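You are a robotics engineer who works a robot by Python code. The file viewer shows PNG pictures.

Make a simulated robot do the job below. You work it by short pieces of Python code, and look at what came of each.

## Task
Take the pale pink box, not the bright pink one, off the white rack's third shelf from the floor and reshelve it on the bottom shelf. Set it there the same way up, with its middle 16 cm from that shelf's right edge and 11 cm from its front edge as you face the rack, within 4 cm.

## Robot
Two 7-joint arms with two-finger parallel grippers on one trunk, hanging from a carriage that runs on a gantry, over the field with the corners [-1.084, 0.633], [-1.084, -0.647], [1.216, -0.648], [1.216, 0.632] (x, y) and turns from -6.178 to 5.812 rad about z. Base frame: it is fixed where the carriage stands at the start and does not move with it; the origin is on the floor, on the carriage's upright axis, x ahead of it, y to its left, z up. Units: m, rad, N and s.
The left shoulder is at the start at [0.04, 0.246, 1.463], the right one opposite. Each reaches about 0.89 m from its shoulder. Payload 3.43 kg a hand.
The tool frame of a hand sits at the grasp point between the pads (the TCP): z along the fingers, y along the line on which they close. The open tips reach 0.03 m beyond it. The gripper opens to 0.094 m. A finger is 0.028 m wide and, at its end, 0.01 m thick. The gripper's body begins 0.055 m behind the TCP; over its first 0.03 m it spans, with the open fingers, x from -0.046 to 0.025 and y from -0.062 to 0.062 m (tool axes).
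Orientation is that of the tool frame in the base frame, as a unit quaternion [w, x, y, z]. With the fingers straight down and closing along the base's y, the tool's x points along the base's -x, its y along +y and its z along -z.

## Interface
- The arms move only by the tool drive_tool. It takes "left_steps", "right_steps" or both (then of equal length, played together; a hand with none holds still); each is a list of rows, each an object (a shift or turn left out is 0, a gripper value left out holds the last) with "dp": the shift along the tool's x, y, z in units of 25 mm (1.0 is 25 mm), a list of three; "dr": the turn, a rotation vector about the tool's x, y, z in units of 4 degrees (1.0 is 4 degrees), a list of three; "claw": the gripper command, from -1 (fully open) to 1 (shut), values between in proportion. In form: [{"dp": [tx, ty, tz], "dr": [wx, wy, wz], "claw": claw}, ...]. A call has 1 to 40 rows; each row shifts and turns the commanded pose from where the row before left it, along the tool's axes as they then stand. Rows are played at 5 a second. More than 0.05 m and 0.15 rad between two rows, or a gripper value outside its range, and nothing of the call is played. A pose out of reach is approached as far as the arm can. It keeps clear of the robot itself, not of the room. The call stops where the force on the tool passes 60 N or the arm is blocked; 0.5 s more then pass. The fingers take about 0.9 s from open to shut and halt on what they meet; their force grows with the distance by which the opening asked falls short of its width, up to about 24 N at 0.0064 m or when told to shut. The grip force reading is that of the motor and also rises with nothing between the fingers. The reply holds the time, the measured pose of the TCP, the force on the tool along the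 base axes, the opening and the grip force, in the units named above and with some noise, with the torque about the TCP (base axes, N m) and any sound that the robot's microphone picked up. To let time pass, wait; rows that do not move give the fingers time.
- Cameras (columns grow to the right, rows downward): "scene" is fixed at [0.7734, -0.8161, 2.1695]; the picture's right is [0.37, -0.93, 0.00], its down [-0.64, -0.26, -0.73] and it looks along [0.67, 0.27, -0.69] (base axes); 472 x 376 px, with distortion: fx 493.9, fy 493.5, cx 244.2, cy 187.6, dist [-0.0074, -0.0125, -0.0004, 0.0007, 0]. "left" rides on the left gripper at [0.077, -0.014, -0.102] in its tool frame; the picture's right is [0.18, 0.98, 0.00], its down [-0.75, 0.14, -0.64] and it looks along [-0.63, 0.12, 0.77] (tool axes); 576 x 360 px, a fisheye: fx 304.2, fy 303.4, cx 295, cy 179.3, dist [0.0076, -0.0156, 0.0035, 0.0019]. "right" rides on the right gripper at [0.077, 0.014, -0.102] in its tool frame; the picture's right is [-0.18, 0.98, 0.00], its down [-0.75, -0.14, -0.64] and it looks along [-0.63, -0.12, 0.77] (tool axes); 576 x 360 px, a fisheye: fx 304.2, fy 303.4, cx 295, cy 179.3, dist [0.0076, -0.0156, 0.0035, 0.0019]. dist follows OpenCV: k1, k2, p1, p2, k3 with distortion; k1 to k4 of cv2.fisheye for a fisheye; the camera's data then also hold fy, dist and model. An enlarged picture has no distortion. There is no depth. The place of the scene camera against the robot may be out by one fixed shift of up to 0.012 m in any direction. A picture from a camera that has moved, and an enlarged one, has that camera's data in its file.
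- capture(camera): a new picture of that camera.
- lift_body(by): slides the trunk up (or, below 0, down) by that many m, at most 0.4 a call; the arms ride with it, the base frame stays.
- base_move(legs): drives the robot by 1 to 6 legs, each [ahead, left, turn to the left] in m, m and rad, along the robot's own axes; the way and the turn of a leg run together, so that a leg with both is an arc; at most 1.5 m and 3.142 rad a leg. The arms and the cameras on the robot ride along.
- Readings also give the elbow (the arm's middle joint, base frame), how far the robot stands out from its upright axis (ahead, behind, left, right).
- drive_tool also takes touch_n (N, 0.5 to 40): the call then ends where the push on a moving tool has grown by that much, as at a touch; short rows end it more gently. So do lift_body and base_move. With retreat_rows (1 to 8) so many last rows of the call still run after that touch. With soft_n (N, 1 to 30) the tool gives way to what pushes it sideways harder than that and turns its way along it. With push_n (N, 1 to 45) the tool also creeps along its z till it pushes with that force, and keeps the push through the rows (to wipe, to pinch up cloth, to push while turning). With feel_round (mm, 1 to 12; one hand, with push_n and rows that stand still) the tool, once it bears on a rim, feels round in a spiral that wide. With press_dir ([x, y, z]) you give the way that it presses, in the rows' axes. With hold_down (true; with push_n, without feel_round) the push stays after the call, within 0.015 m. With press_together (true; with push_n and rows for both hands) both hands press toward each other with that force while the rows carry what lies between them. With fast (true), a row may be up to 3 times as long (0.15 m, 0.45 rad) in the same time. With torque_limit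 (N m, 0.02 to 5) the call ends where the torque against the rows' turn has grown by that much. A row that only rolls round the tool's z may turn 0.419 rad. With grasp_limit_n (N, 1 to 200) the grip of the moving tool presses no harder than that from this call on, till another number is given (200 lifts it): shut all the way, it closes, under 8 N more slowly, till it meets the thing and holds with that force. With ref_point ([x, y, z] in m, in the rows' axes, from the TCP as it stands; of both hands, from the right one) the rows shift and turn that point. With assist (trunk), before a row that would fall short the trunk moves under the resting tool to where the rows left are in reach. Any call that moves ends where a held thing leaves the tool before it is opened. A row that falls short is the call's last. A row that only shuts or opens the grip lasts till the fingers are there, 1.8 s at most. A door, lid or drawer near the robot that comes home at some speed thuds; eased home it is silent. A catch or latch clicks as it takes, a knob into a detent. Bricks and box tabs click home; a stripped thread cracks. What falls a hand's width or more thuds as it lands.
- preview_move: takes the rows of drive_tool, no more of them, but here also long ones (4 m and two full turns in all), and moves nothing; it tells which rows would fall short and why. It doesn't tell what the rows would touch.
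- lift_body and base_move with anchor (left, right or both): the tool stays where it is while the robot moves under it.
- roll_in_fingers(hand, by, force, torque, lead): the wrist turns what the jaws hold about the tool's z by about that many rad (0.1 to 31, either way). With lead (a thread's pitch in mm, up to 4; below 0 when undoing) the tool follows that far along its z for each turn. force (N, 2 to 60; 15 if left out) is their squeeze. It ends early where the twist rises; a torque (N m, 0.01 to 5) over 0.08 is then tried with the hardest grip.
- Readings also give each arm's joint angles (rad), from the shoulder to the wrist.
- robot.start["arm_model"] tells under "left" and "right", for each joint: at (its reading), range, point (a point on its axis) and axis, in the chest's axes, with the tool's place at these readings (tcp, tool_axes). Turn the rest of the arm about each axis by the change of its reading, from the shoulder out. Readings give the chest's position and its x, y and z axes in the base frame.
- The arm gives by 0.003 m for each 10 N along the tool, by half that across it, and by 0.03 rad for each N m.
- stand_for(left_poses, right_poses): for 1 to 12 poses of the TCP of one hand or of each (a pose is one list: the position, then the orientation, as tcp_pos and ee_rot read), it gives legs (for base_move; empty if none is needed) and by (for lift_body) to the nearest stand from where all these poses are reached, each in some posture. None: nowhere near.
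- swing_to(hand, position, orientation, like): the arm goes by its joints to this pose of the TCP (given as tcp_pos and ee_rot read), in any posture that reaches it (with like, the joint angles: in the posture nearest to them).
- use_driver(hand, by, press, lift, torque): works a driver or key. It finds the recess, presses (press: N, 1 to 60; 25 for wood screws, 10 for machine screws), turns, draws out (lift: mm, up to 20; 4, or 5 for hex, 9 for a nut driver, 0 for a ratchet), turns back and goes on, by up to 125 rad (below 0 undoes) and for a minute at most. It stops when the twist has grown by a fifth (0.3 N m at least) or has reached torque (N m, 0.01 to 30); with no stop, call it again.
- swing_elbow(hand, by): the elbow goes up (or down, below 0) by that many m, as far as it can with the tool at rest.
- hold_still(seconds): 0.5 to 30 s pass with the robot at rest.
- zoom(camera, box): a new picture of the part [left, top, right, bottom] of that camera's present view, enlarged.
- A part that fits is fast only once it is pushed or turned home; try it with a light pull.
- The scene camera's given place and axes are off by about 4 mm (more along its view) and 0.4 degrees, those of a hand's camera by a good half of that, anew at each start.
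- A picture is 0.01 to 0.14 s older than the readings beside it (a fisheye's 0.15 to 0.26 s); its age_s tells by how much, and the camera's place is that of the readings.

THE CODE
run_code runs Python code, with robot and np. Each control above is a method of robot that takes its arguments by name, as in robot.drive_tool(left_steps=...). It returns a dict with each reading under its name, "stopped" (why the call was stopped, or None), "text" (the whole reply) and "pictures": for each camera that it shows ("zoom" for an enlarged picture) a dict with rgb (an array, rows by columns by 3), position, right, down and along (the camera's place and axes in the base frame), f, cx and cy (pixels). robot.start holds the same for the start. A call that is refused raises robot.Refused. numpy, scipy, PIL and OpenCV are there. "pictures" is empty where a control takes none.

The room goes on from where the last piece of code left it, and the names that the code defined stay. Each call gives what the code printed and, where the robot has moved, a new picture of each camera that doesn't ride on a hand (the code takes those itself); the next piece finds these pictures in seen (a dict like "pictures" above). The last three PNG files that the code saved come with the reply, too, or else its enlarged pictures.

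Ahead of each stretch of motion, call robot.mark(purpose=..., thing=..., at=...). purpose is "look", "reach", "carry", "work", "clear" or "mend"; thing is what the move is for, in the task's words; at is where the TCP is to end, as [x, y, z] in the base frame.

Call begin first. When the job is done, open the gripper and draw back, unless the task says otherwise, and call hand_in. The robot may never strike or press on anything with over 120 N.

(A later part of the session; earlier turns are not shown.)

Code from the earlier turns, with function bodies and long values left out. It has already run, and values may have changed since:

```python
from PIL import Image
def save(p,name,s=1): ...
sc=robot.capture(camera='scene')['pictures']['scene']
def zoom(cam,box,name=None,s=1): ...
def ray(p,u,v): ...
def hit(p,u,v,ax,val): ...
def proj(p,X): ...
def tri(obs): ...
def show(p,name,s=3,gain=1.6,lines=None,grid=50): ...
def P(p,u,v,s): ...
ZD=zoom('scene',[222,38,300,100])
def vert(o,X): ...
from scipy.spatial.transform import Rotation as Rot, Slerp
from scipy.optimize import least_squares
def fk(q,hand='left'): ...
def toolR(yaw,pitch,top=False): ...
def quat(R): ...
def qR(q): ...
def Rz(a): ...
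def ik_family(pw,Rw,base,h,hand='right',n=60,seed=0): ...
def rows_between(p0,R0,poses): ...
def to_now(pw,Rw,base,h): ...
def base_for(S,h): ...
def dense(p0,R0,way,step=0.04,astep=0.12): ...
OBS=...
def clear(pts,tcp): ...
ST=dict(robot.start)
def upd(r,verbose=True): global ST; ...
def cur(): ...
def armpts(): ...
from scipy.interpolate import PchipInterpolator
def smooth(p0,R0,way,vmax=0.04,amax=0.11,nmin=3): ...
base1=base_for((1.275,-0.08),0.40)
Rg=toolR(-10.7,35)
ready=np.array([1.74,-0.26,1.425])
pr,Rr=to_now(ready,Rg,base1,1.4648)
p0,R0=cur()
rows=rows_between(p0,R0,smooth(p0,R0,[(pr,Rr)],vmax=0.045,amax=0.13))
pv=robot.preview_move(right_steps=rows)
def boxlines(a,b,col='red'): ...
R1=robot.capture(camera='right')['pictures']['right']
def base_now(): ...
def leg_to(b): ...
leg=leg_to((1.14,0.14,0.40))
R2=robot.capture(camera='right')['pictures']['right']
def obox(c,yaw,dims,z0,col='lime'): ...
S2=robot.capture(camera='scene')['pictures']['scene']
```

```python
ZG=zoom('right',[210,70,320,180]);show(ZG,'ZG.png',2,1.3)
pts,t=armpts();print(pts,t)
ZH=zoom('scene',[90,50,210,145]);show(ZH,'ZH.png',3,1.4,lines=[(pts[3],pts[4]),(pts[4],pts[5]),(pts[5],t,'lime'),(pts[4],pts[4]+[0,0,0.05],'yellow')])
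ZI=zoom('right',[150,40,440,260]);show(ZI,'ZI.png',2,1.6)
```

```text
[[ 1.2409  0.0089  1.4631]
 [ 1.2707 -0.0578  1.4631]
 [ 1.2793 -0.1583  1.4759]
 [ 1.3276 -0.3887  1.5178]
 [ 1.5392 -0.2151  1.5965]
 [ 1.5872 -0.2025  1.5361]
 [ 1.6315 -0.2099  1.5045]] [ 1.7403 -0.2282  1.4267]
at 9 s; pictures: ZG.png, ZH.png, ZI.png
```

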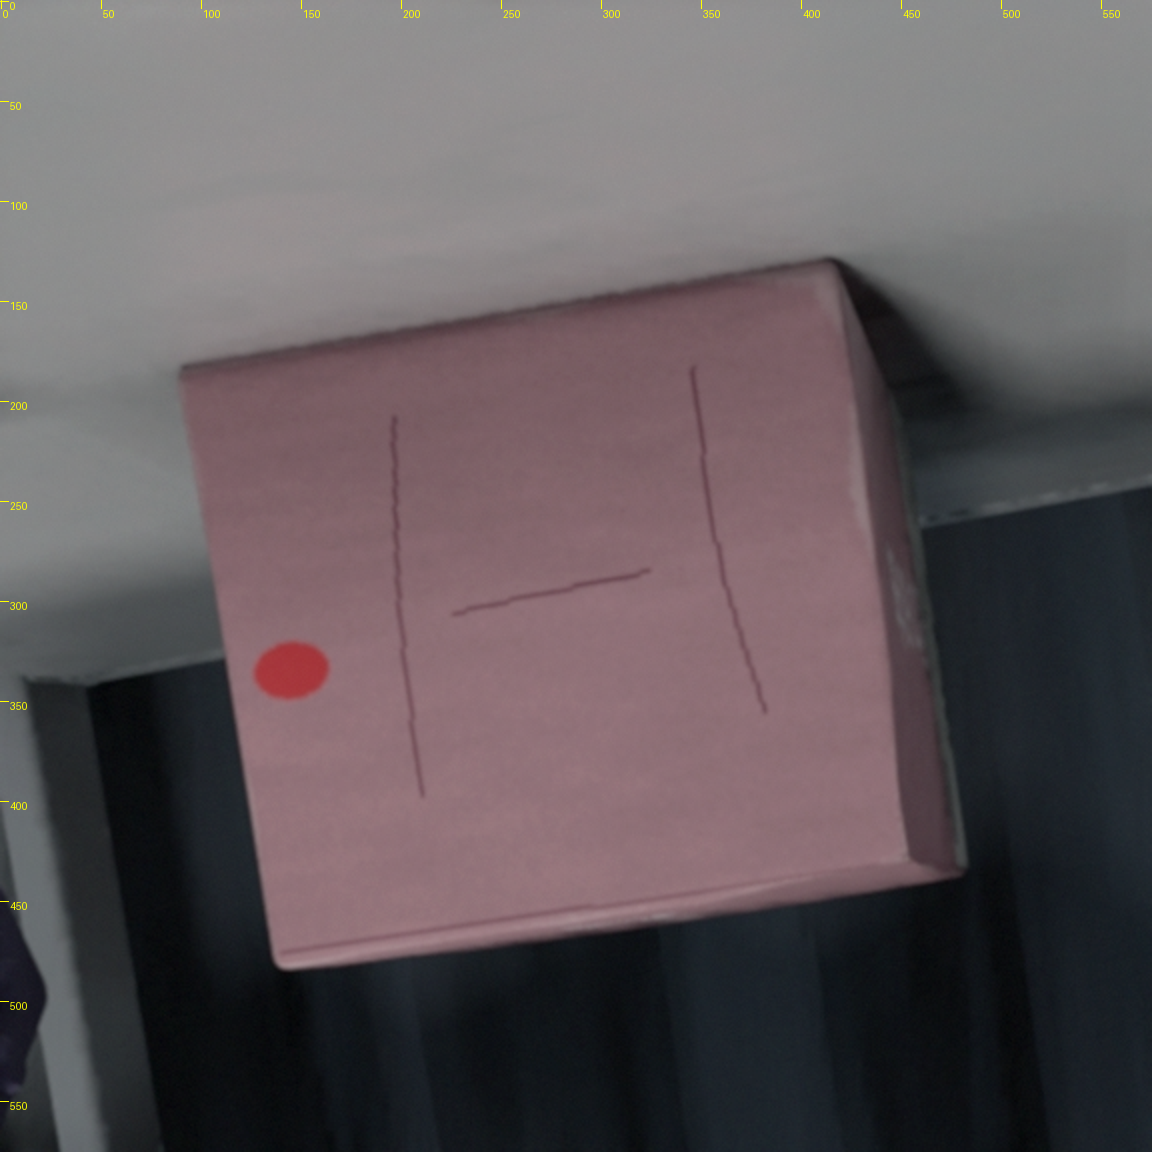

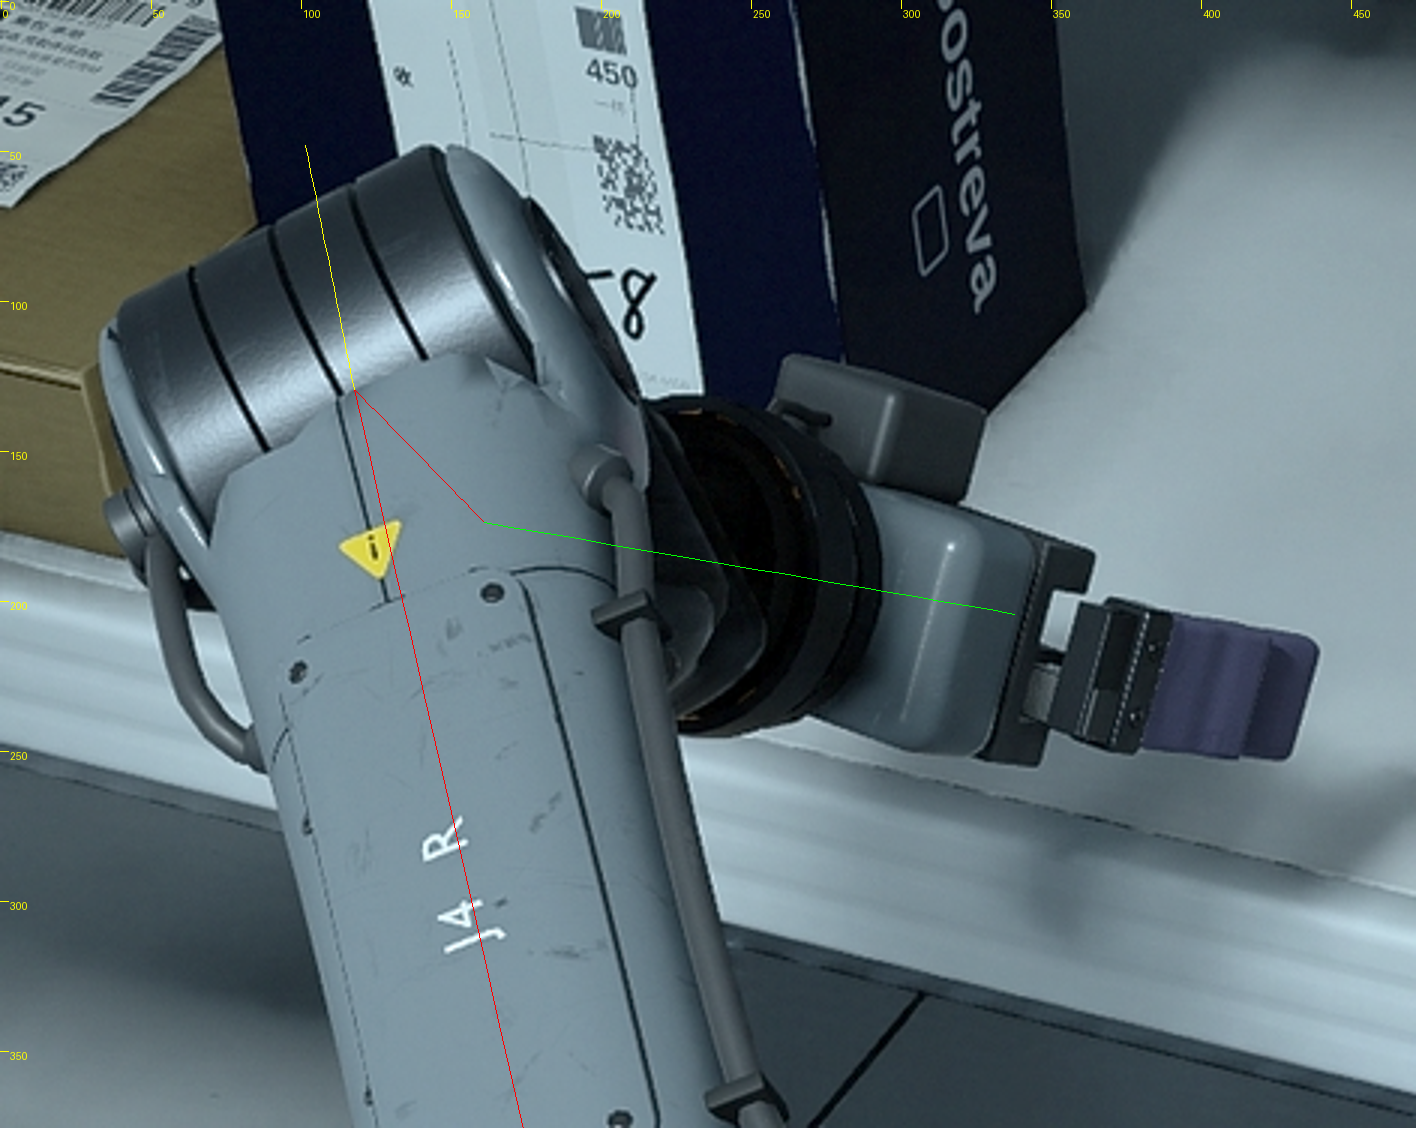

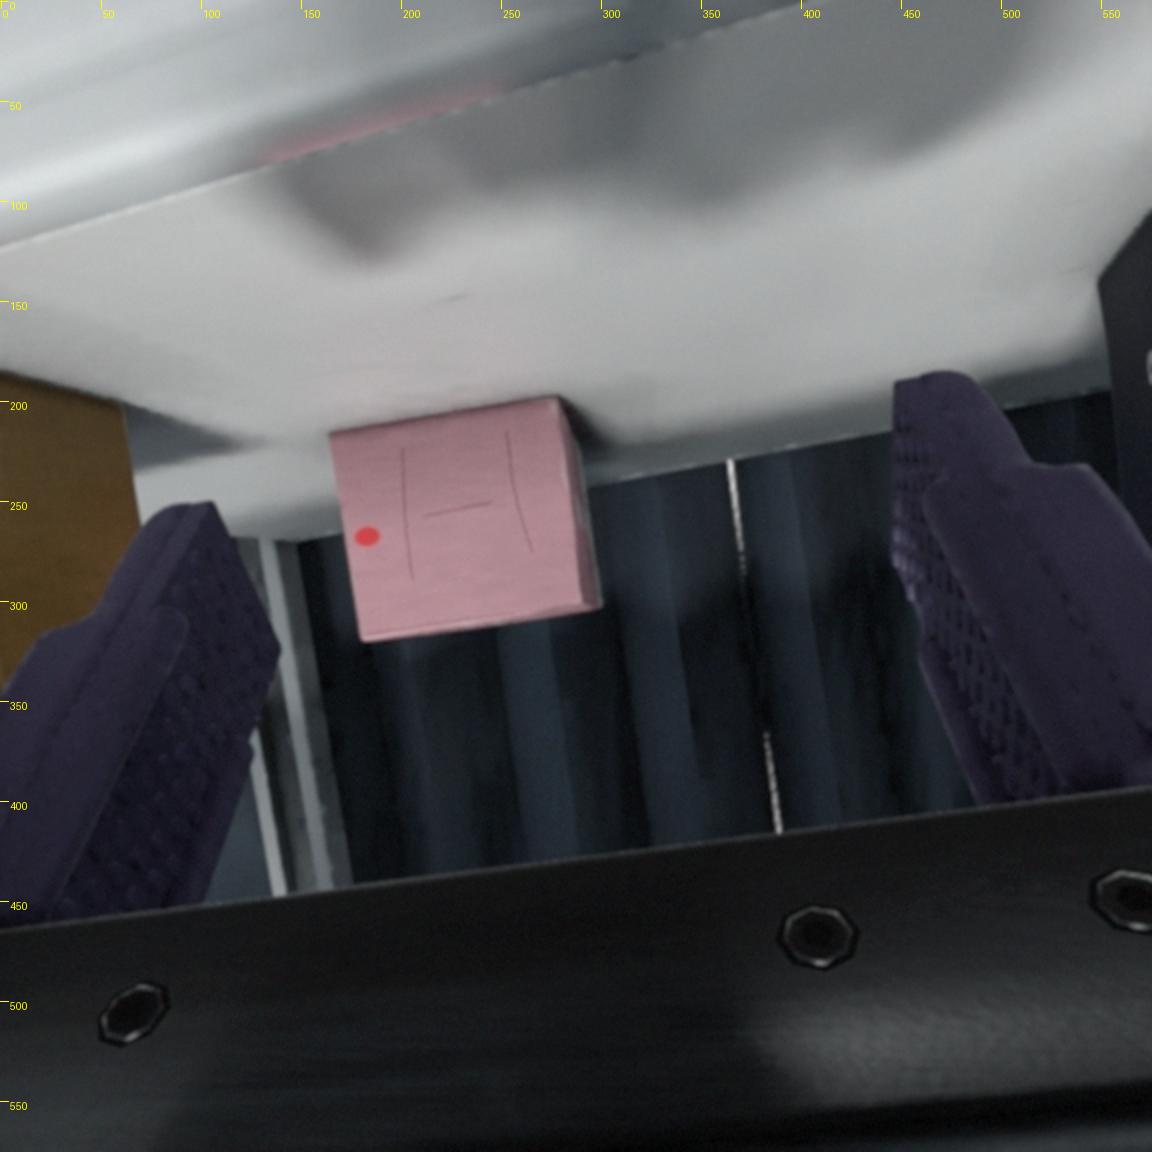

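```python
for n,a,b in [('dot',(609,823),(291,670)),('line l',(362,768),(650,570)),('line r',(497,805),(452,614)),('scr l top',(301,640),(766,713)),('scr l bot',(317,879),(693,366)),('scr r top',(535,699),(423,797)),('FLb',(224,893),(835,260)),('FLt',(231,493),(908,860)),('FRt',(663,627),(276,969)),('BLt',(663,153),(966,875))]:
    print(n,tri([P(ZD,*a,3),P(ZG,*b,2)]))
print(ZG['position'])
print('seam',hit(*P(ZI,0,249,2),2,1.338),hit(*P(ZI,780,10,2),2,1.338),hit(*P(ZH,1200,850,3),2,1.338))
Rg=toolR(-10.7,35)
for pw in ([2.03,-0.343,1.395],[1.945,-0.327,1.40],[2.0,-0.33,1.41]):
    F=[f for f in ik_family(pw,Rg,base_now(),1.463,n=30) if f[0][2]<0.9 and f[0][6]>-1]
    print(pw)
    for q,pts in F[::max(1,len(F)//5)]:
        c=clear(pts,pw);print('  ',q.round(2),'elb',pts[3].round(2),'w5',pts[4].round(3),[c[k] for k in('carton','navy','beam4','shelf3')])
p0,R0=cur()
print(robot.preview_move(right_steps=rows_between(p0,R0,smooth(p0,R0,[([1.945,-0.327,1.40],Rg),([2.035,-0.344,1.395],Rg)])))['text'])
```

```text
dot (array([ 1.977 , -0.3665,  1.379 ]), [0.001, 0.001])
line l (array([ 1.9868, -0.3186,  1.3733]), [0.0007, 0.0007])
line r (array([ 1.9818, -0.3448,  1.3749]), [0.0008, 0.0008])
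scr l top (array([ 1.9893, -0.3067,  1.3937]), [0.0006, 0.0006])
scr l bot (array([ 1.989 , -0.3093,  1.3484]), [0.0008, 0.0008])
scr r top (array([ 1.9797, -0.3522,  1.3978]), [0.0007, 0.0007])
FLb (array([ 1.9944, -0.2899,  1.3379]), [0.0009, 0.0009])
FLt (array([ 1.9946, -0.2921,  1.4151]), [0.0005, 0.0005])
FRt (array([ 1.9767, -0.3755,  1.4175]), [0.0011, 0.0011])
BLt (array([ 2.1279, -0.3178,  1.4168]), [0.0004, 0.0004])
[ 1.6172 -0.1911  1.4216]
seam [ 1.7808 -0.3354  1.338 ] [ 1.7801 -0.1922  1.338 ] [ 1.7822 -0.247   1.338 ]
[2.03, -0.343, 1.395]
   [ 1.07  0.68  0.55  0.88 -0.15 -1.12 -0.15] elb [ 1.58 -0.17  1.36] w5 [ 1.813 -0.291  1.466] [0.085, 0.194, 0.148, 0.095]
   [ 1.04  0.76  0.45  0.85 -0.37 -1.08  0.14] elb [ 1.57 -0.19  1.37] w5 [ 1.807 -0.311  1.469] [0.085, 0.209, 0.148, 0.095]
   [ 1.28  0.52  0.76  0.82  0.51 -1.03 -1.  ] elb [ 1.6  -0.11  1.4 ] w5 [ 1.834 -0.249  1.497] [0.085, 0.145, 0.148, 0.095]
   [ 1.28  1.09 -0.47  0.68 -0.83 -0.6   1.05] elb [ 1.55 -0.26  1.44] w5 [ 1.806 -0.34   1.523] [0.085, 0.209, 0.129, 0.095]
   [ 1.79  1.17 -1.58  0.7  -0.8  -0.17  1.58] elb [ 1.54 -0.27  1.5 ] w5 [ 1.813 -0.315  1.548] [0.085, 0.209, 0.104, 0.095]
   [-0.89  2.08  0.49  0.81 -0.51  0.15  2.14] elb [ 1.53 -0.26  1.55] w5 [ 1.813 -0.292  1.543] [0.085, 0.197, 0.107, 0.095]
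[1.945, -0.327, 1.4]
   [ 0.84  0.53  0.77  1.39 -0.25 -1.4  -0.13] elb [ 1.55 -0.14  1.29] w5 [ 1.74  -0.278  1.454] [0.073, 0.205, 0.143, 0.1]
   [ 0.78  0.7   0.71  1.3  -0.86 -1.29  0.55] elb [ 1.54 -0.19  1.31] w5 [ 1.731 -0.326  1.469] [0.073, 0.205, 0.143, 0.1]
   [ 0.65  1.15  0.22  1.24 -1.11 -0.8   1.32] elb [ 1.49 -0.3   1.38] w5 [ 1.73  -0.342  1.529] [0.073, 0.205, 0.13, 0.1]
   [ 1.03  1.46 -0.62  1.28 -0.97 -0.45  1.68] elb [ 1.46 -0.34  1.46] w5 [ 1.731 -0.321  1.552] [0.073, 0.205, 0.108, 0.1]
   [-0.33  1.74  0.42  1.32 -0.81 -0.25  1.92] elb [ 1.45 -0.34  1.52] w5 [ 1.731 -0.305  1.558] [0.073, 0.205, 0.103, 0.1]
   [-0.47  2.49 -0.62  1.4   0.09  0.05  2.86] elb [ 1.49 -0.2   1.68] w5 [ 1.727 -0.285  1.551] [0.073, 0.205, 0.111, 0.1]
[2.0, -0.33, 1.41]
   [ 0.97  0.63  0.61  1.1  -0.19 -1.26 -0.11] elb [ 1.57 -0.16  1.34] w5 [ 1.788 -0.281  1.472] [0.089, 0.195, 0.133, 0.106]
   [ 0.99  0.61  0.62  1.11 -0.11 -1.26 -0.2 ] elb [ 1.57 -0.15  1.34] w5 [ 1.789 -0.275  1.473] [0.089, 0.19, 0.133, 0.105]
   [ 0.95  0.95  0.24  0.97 -0.85 -0.99  0.8 ] elb [ 1.54 -0.24  1.38] w5 [ 1.778 -0.336  1.506] [0.087, 0.198, 0.133, 0.11]
   [ 1.35  1.26 -0.79  0.93 -0.94 -0.49  1.43] elb [ 1.52 -0.29  1.46] w5 [ 1.782 -0.326  1.554] [0.089, 0.198, 0.098, 0.11]
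   [ 1.89  1.3  -1.65  0.96 -0.86 -0.26  1.68] elb [ 1.51 -0.3   1.5 ] w5 [ 1.784 -0.31   1.564] [0.089, 0.198, 0.088, 0.11]
   [-0.64  2.01  0.37  1.04 -0.6   0.02  2.12] elb [ 1.5  -0.29  1.57] w5 [ 1.784 -0.287  1.563] [0.089, 0.198, 0.089, 0.11]
every row is in reach
at 9 s; pictures: scene
```

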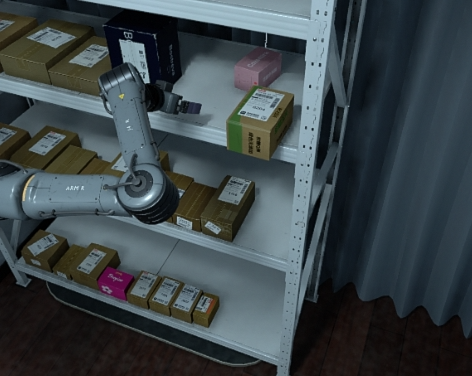

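```python
Rg=toolR(-11,35)
p0,R0=cur()
pre=np.array([1.941,-0.325,1.398])
rows=rows_between(p0,R0,smooth(p0,R0,[([1.87,-0.298,1.405],Rg),(pre,Rg)],vmax=0.028))
robot.mark(purpose='reach',thing='pale pink box',at=[2.027,-0.342,1.395])
upd(robot.drive_tool(right_steps=rows))
pts,t=armpts();print(pts[3:6],clear(pts,t))
R3=robot.capture(camera='right')['pictures']['right']
show(R3,'R3.png',2,1.4,lines=obox([2.052,-0.3465],-11,[0.136,0.084,0.078],1.338))
ZJ=zoom('right',[170,30,410,270]);show(ZJ,'ZJ.png',2,1.4)
ZK=zoom('scene',[170,20,310,130]);show(ZK,'ZK.png',3,1.4)
```

```text
t: 11.8
left_tcp_pos: [1.5456, 0.4923, 1.5544]
left_ee_rot: [0.0, -0.209, 0.978, -0.001]
left_ft_force: [0.5, 0.2, -0.5]
left_torque: [-0.02, 0.0, 0.01]
left_finger_gap: 0.0941
left_grasp_force: 0.1
left_joint angles: [2.637, 0.019, -2.501, 1.199, -1.461, 1.262, 2.258]
left_elbow: [1.2448, 0.4581, 1.7461]
right_tcp_pos: [1.9418, -0.326, 1.3977]
right_ee_rot: [0.46, 0.085, 0.883, -0.041]
right_ft_force: [-0.8, 0.5, -0.7]
right_torque: [0.01, -0.01, 0.0]
right_finger_gap: 0.0942
right_grasp_force: 0.0
right_joint angles: [1.148, 1.484, -0.787, 1.3, -0.956, -0.426, 1.723]
right_elbow: [1.4585, -0.3423, 1.462]
right joints allow a turn about the tool's z of: [1.222, -4.712]
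trunk travel left (down, up): [-0.616, 0.165]
robot x, y, heading: [1.133, 0.1512, 0.418]
stands out: [0.602, 0.094, 0.316, 0.831]
chest position: [1.134, 0.1507, 1.4631]
chest axes: [[0.9127, 0.4087, 0.0001], [-0.4087, 0.9127, 0.0], [-0.0001, 0.0, 1.0]]
[[ 1.4593 -0.3411  1.4621]
 [ 1.7286 -0.3183  1.5521]
 [ 1.7891 -0.2972  1.5073]] {'carton': 0.074, 'navy': 0.205, 'beam4': 0.109, 'shelf3': 0.098, 'shelf2': 0.568, 'shelf1': 1.251, 'post': 0.248, 'small': 1.17}
at 12 s; pictures: scene, R3.png, ZJ.png, ZK.png
```

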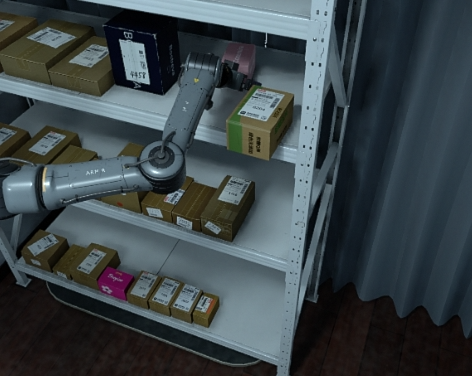

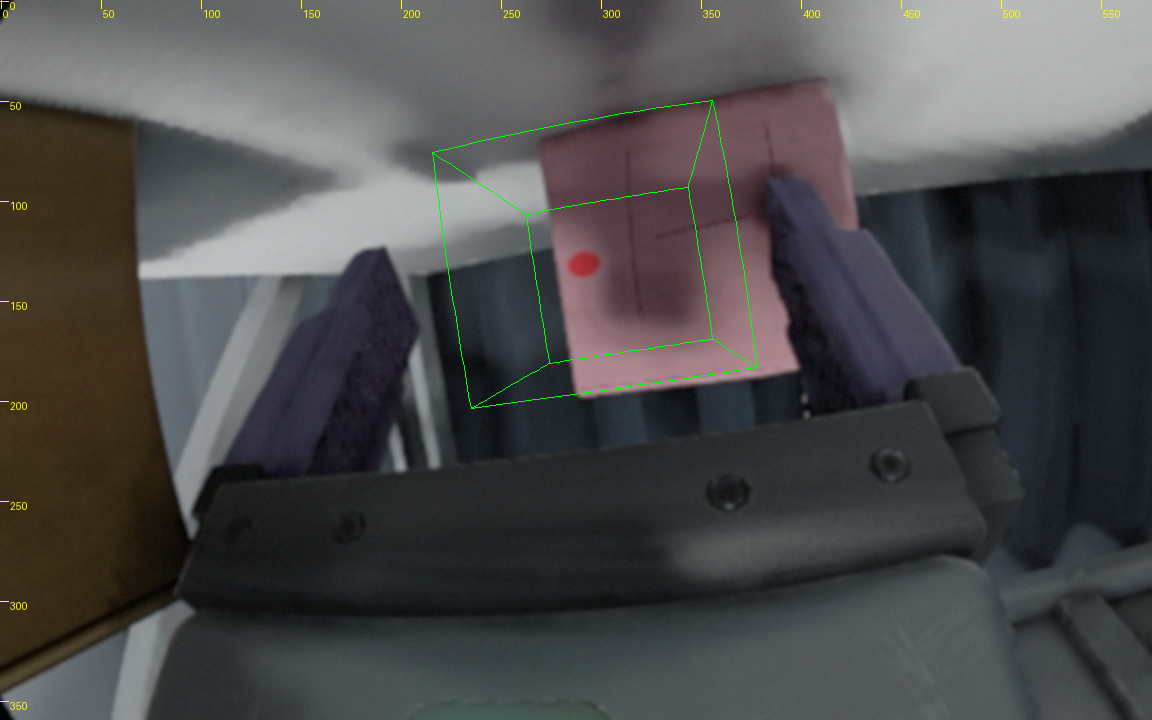

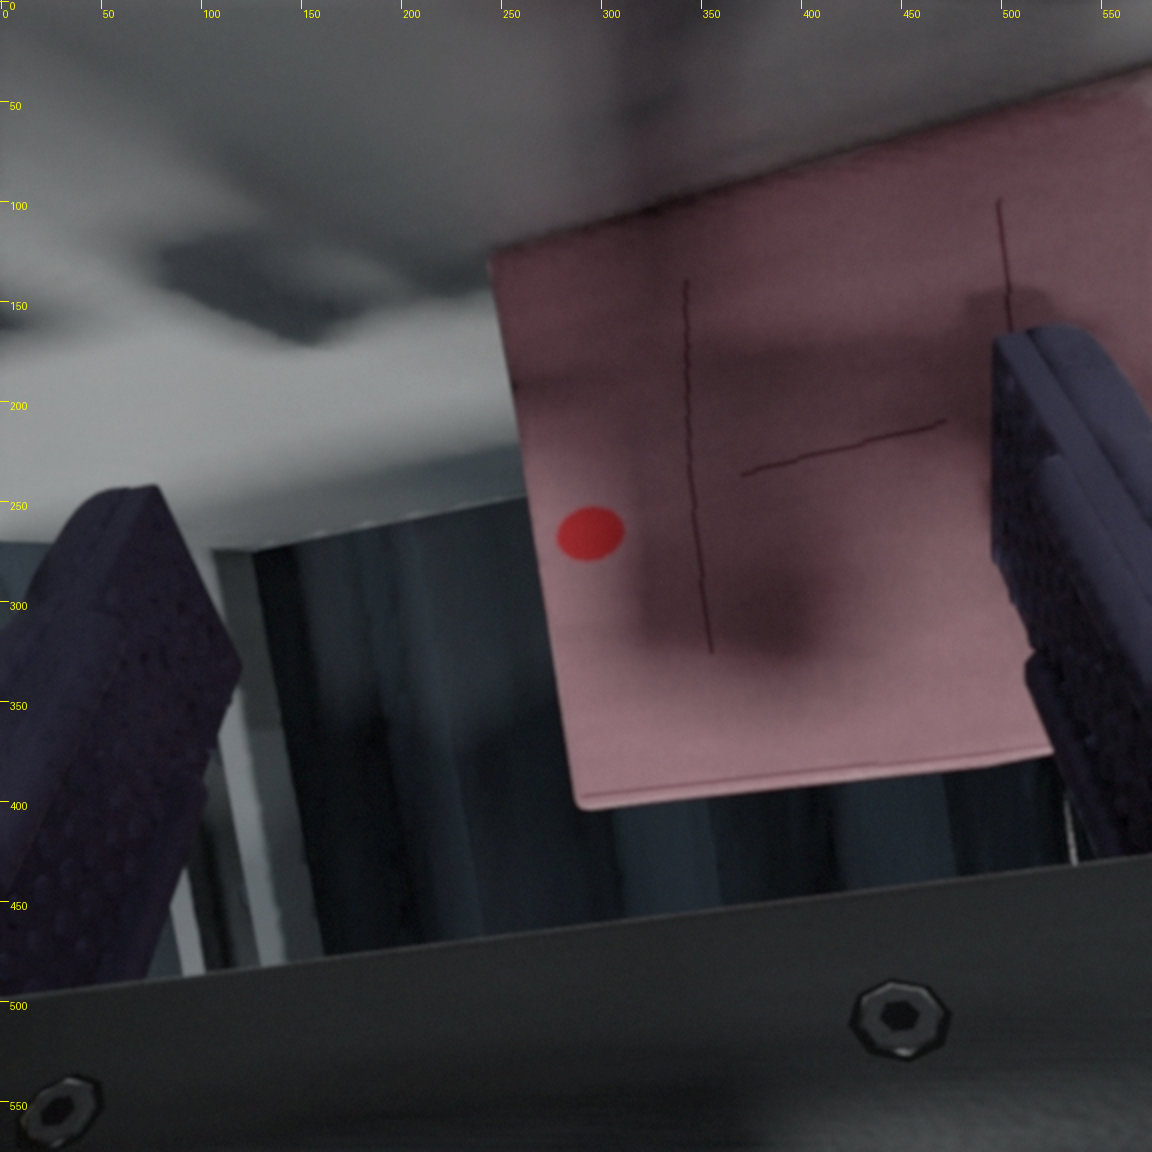

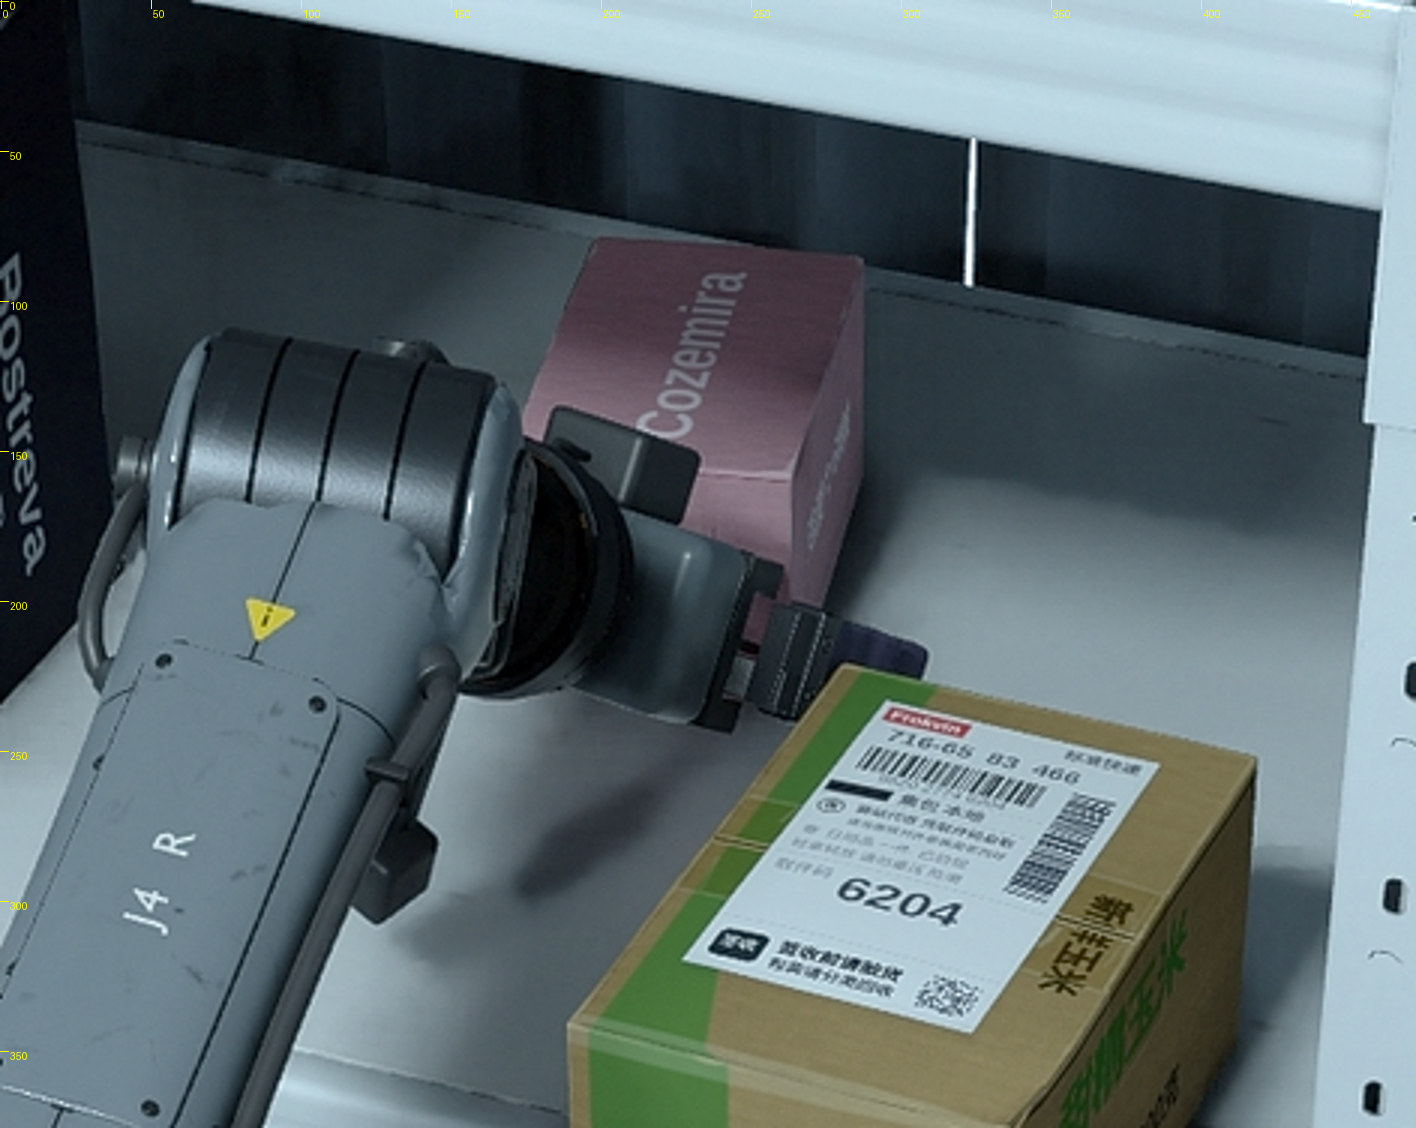

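```python
zt=1.4162
C=[hit(*P(ZK,u,v,3),2,zt) for u,v in [(793,473),(863,258),(594,237)]]
print(np.array(C),np.linalg.norm(C[1]-C[0]),np.linalg.norm(C[2]-C[1]),np.degrees(np.arctan2(*(C[1]-C[0])[[1,0]])),np.degrees(np.arctan2(*(C[2]-C[1])[[1,0]]))-90,(C[0]+C[2])/2)
ZL=zoom('scene',[205,30,280,90]);show(ZL,'ZL.png',3,1.8)
ZM=zoom('right',[250,25,450,225]);show(ZM,'ZM.png',2,1.5)
S3=robot.capture(camera='scene')['pictures']['scene']
d=np.abs(S3['rgb'].astype(float)-sc['rgb'].astype(float)).max(2)
Image.fromarray(np.clip(d*4,0,255).astype(np.uint8)).resize((944,752)).save('diff.png')
```

```text
[[ 2.0048 -0.3318  1.4162]
 [ 2.1368 -0.3032  1.4162]
 [ 2.1178 -0.2189  1.4162]] 0.13509629705245071 0.08634448939928493 12.242071745919505 12.701057269153594 [ 2.0613 -0.2754  1.4162]
at 12 s; pictures: ZL.png, ZM.png, diff.png
```

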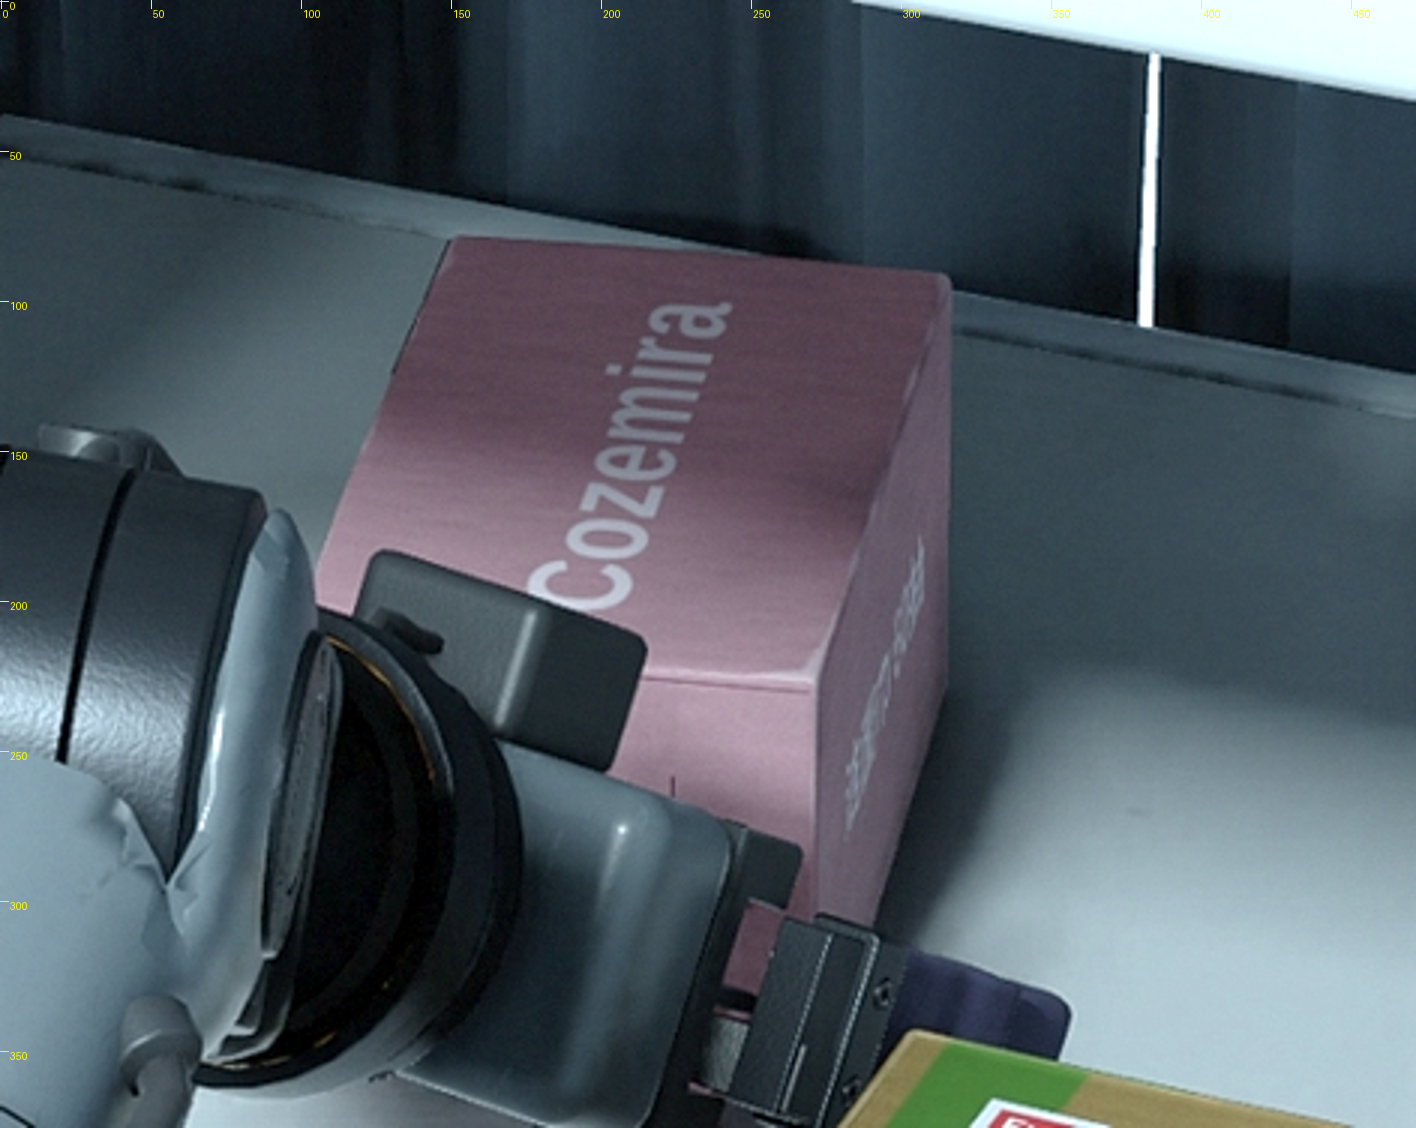

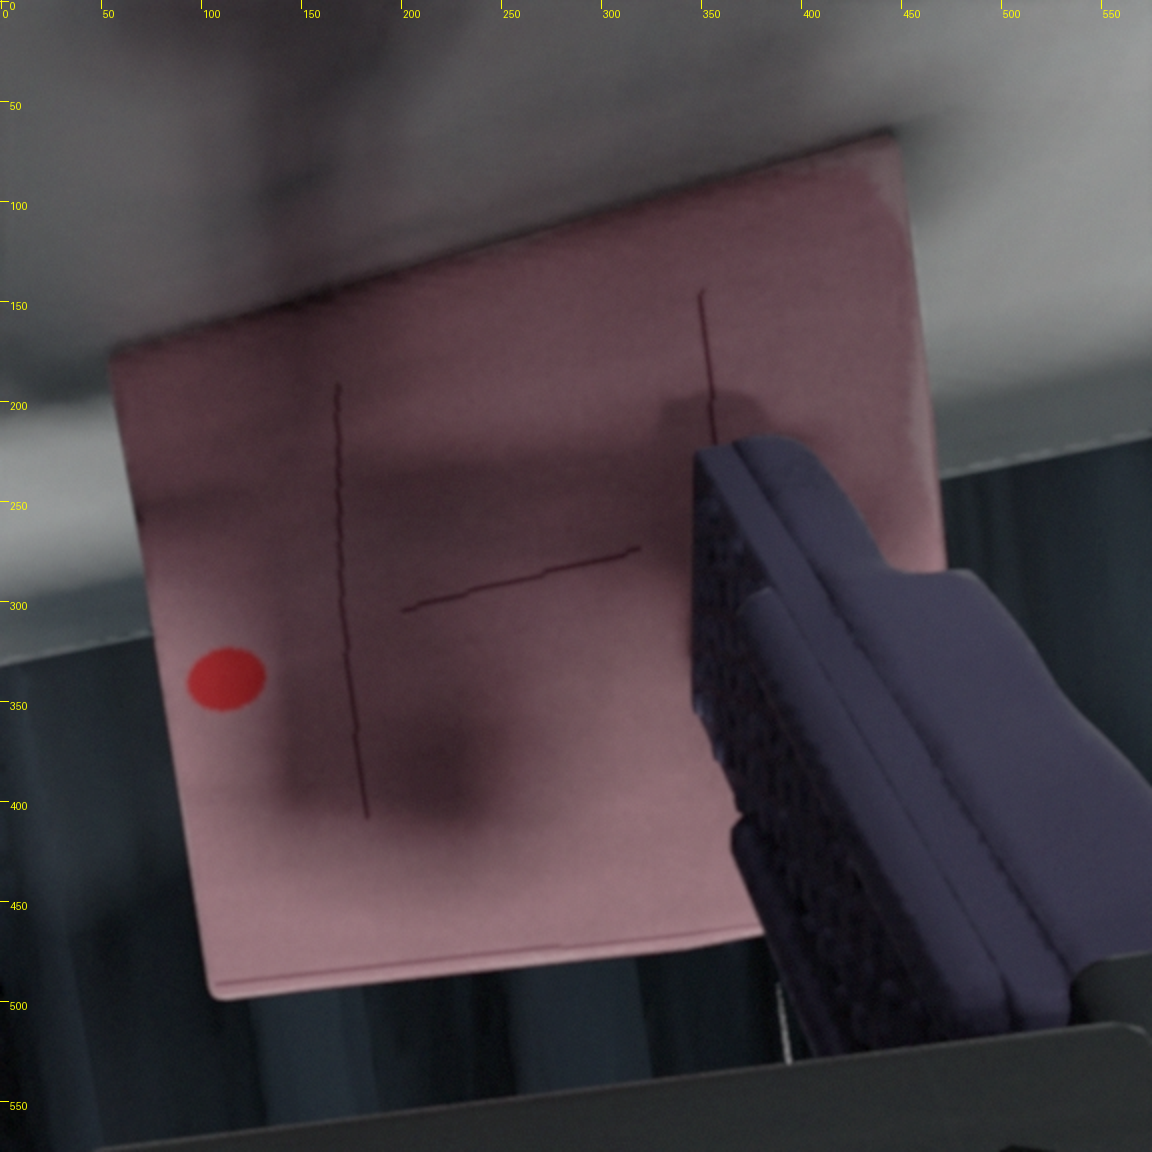

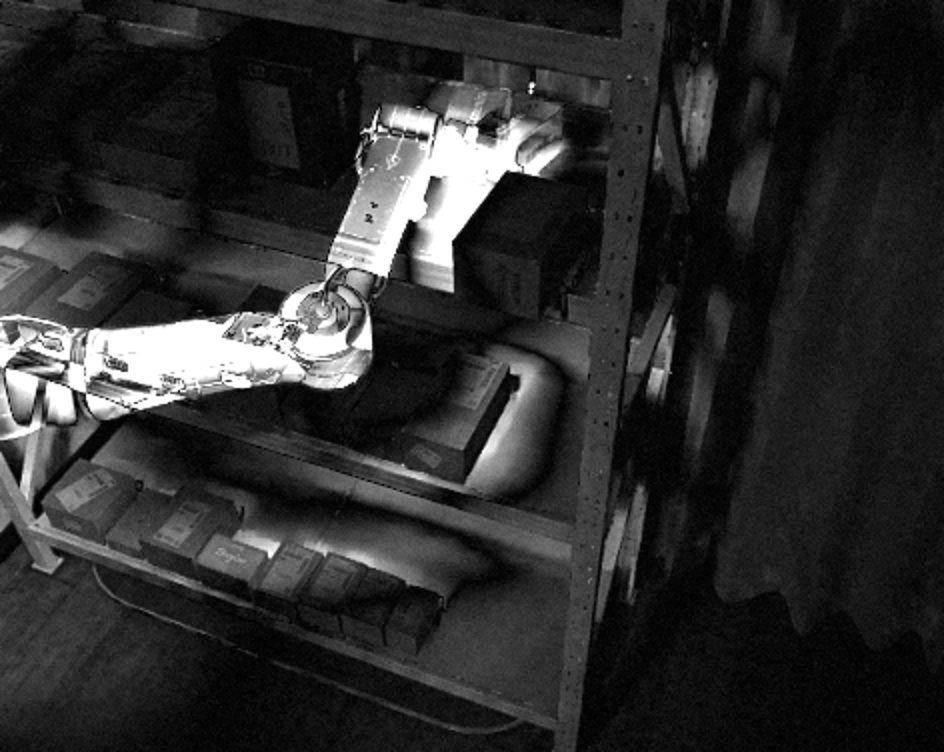

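```python
p0,R0=cur()
# finger tips as a check of the hand camera's mount
for n,tp,(u,v) in [('R near',[0.014,-0.047,0.03],(157,485)),('R far',[-0.014,-0.047,0.03],(243,665)),('L near',[0.014,0.047,0.03],(997,336)),('L far',[-0.014,0.047,0.03],(992,560))]:
    X=p0+R0@np.array(tp);o,d=ray(*P(ZJ,u,v,2));ot=R0.T@(o-p0);dt=R0.T@d
    print(n,(proj(ZJ,X)+.5)*2,(u,v),'on z=0.03:',ot+dt*(0.03-ot[2])/dt[2])
print('FRt',tri([P(ZL,819,678,3),P(ZM,211,1000,2)]),'scr r top',tri([P(ZL,673,776,3),P(ZM,368,819,2)]))
print('FRb',hit(*P(ZM,107,350,2),2,1.338),'FLb',hit(*P(ZM,897,130,2),2,1.338))
C=[hit(*P(ZL,u,v,3),2,1.4165) for u,v in [(819,678),(951,274),(452,235),(316,572)]]
print(np.array(C),np.degrees(np.arctan2(*(C[1]-C[0])[[1,0]])),np.degrees(np.arctan2(*(C[2]-C[3])[[1,0]])))
# features in the old pose -> new pose by the hand camera
old={'dot':([1.977,-0.3665,1.379],(226,679)),'ll':([1.9868,-0.3186,1.3733],(640,548)),'lr':([1.9818,-0.3448,1.3749],(402,611)),'slb':([1.989,-0.3093,1.3484],(702,289)),'srt':([1.9797,-0.3522,1.3978],(368,819)),'FLb':([1.9944,-0.2899,1.3379],(897,130)),'FRt':([1.9767,-0.3755,1.4175],(211,1000))}
f0=np.array([1.9856,-0.3329,0])
def res(x,fix=None):
    yaw=x[2] if fix is None else fix
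    return np.concatenate([(proj(ZM,Rz(np.radians(yaw+11.3))@(np.array(X)-f0)+[x[0],x[1],x[3]])+.5)*2-uv for X,uv in old.values()])
s=least_squares(res,[1.995,-0.29,12,0]);print(s.x,np.abs(s.fun).max())
s=least_squares(lambda x:res(x,12.3),[1.995,-0.29,12,0]);print(s.x,np.abs(s.fun).max())
```

```text
R near [164.9817 486.5155] (157, 485) on z=0.03: [ 0.0144 -0.0478  0.03  ]
R far [251.4187 674.2592] (243, 665) on z=0.03: [-0.0124 -0.0475  0.03  ]
L near [985.6296 343.85  ] (997, 336) on z=0.03: [0.0147 0.0482 0.03  ]
L far [984.1853 561.6656] (992, 560) on z=0.03: [-0.0139  0.0479  0.03  ]
FRt (array([ 1.9892, -0.3414,  1.4212]), [0.005, 0.005]) scr r top (array([ 1.9847, -0.3181,  1.4016]), [0.0045, 0.0045])
FRb [ 1.9927 -0.3464  1.338 ] FLb [ 1.9893 -0.2583  1.338 ]
[[ 2.0032 -0.3327  1.4165]
 [ 2.1365 -0.3039  1.4165]
 [ 2.1176 -0.2199  1.4165]
 [ 2.004  -0.2449  1.4165]] 12.196969554998713 12.3892760580098
[ 1.9896 -0.3023  2.8925  0.0008] 1.684754048825198
[ 1.9887 -0.3028 12.0118  0.0016] 20.117601020054053
at 12 s; pictures: none, as the robot has not moved
```

```python
r=upd(robot.hold_still(seconds=1.0),False);print(r['t'],r['right_tcp_pos'],r['right_ft_force'])
ZL=zoom('scene',[205,30,280,90]);show(ZL,'ZL.png',3,1.8)
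ZM=zoom('right',[270,20,480,230]);show(ZM,'ZM.png',2,1.5)
print(ZL['age_s'],ZM['age_s'])
```

```text
12.8 [1.9415, -0.3257, 1.3976] [-1.0, -0.3, 0.4]
0.103 0.166
at 13 s; pictures: scene, ZL.png, ZM.png
```

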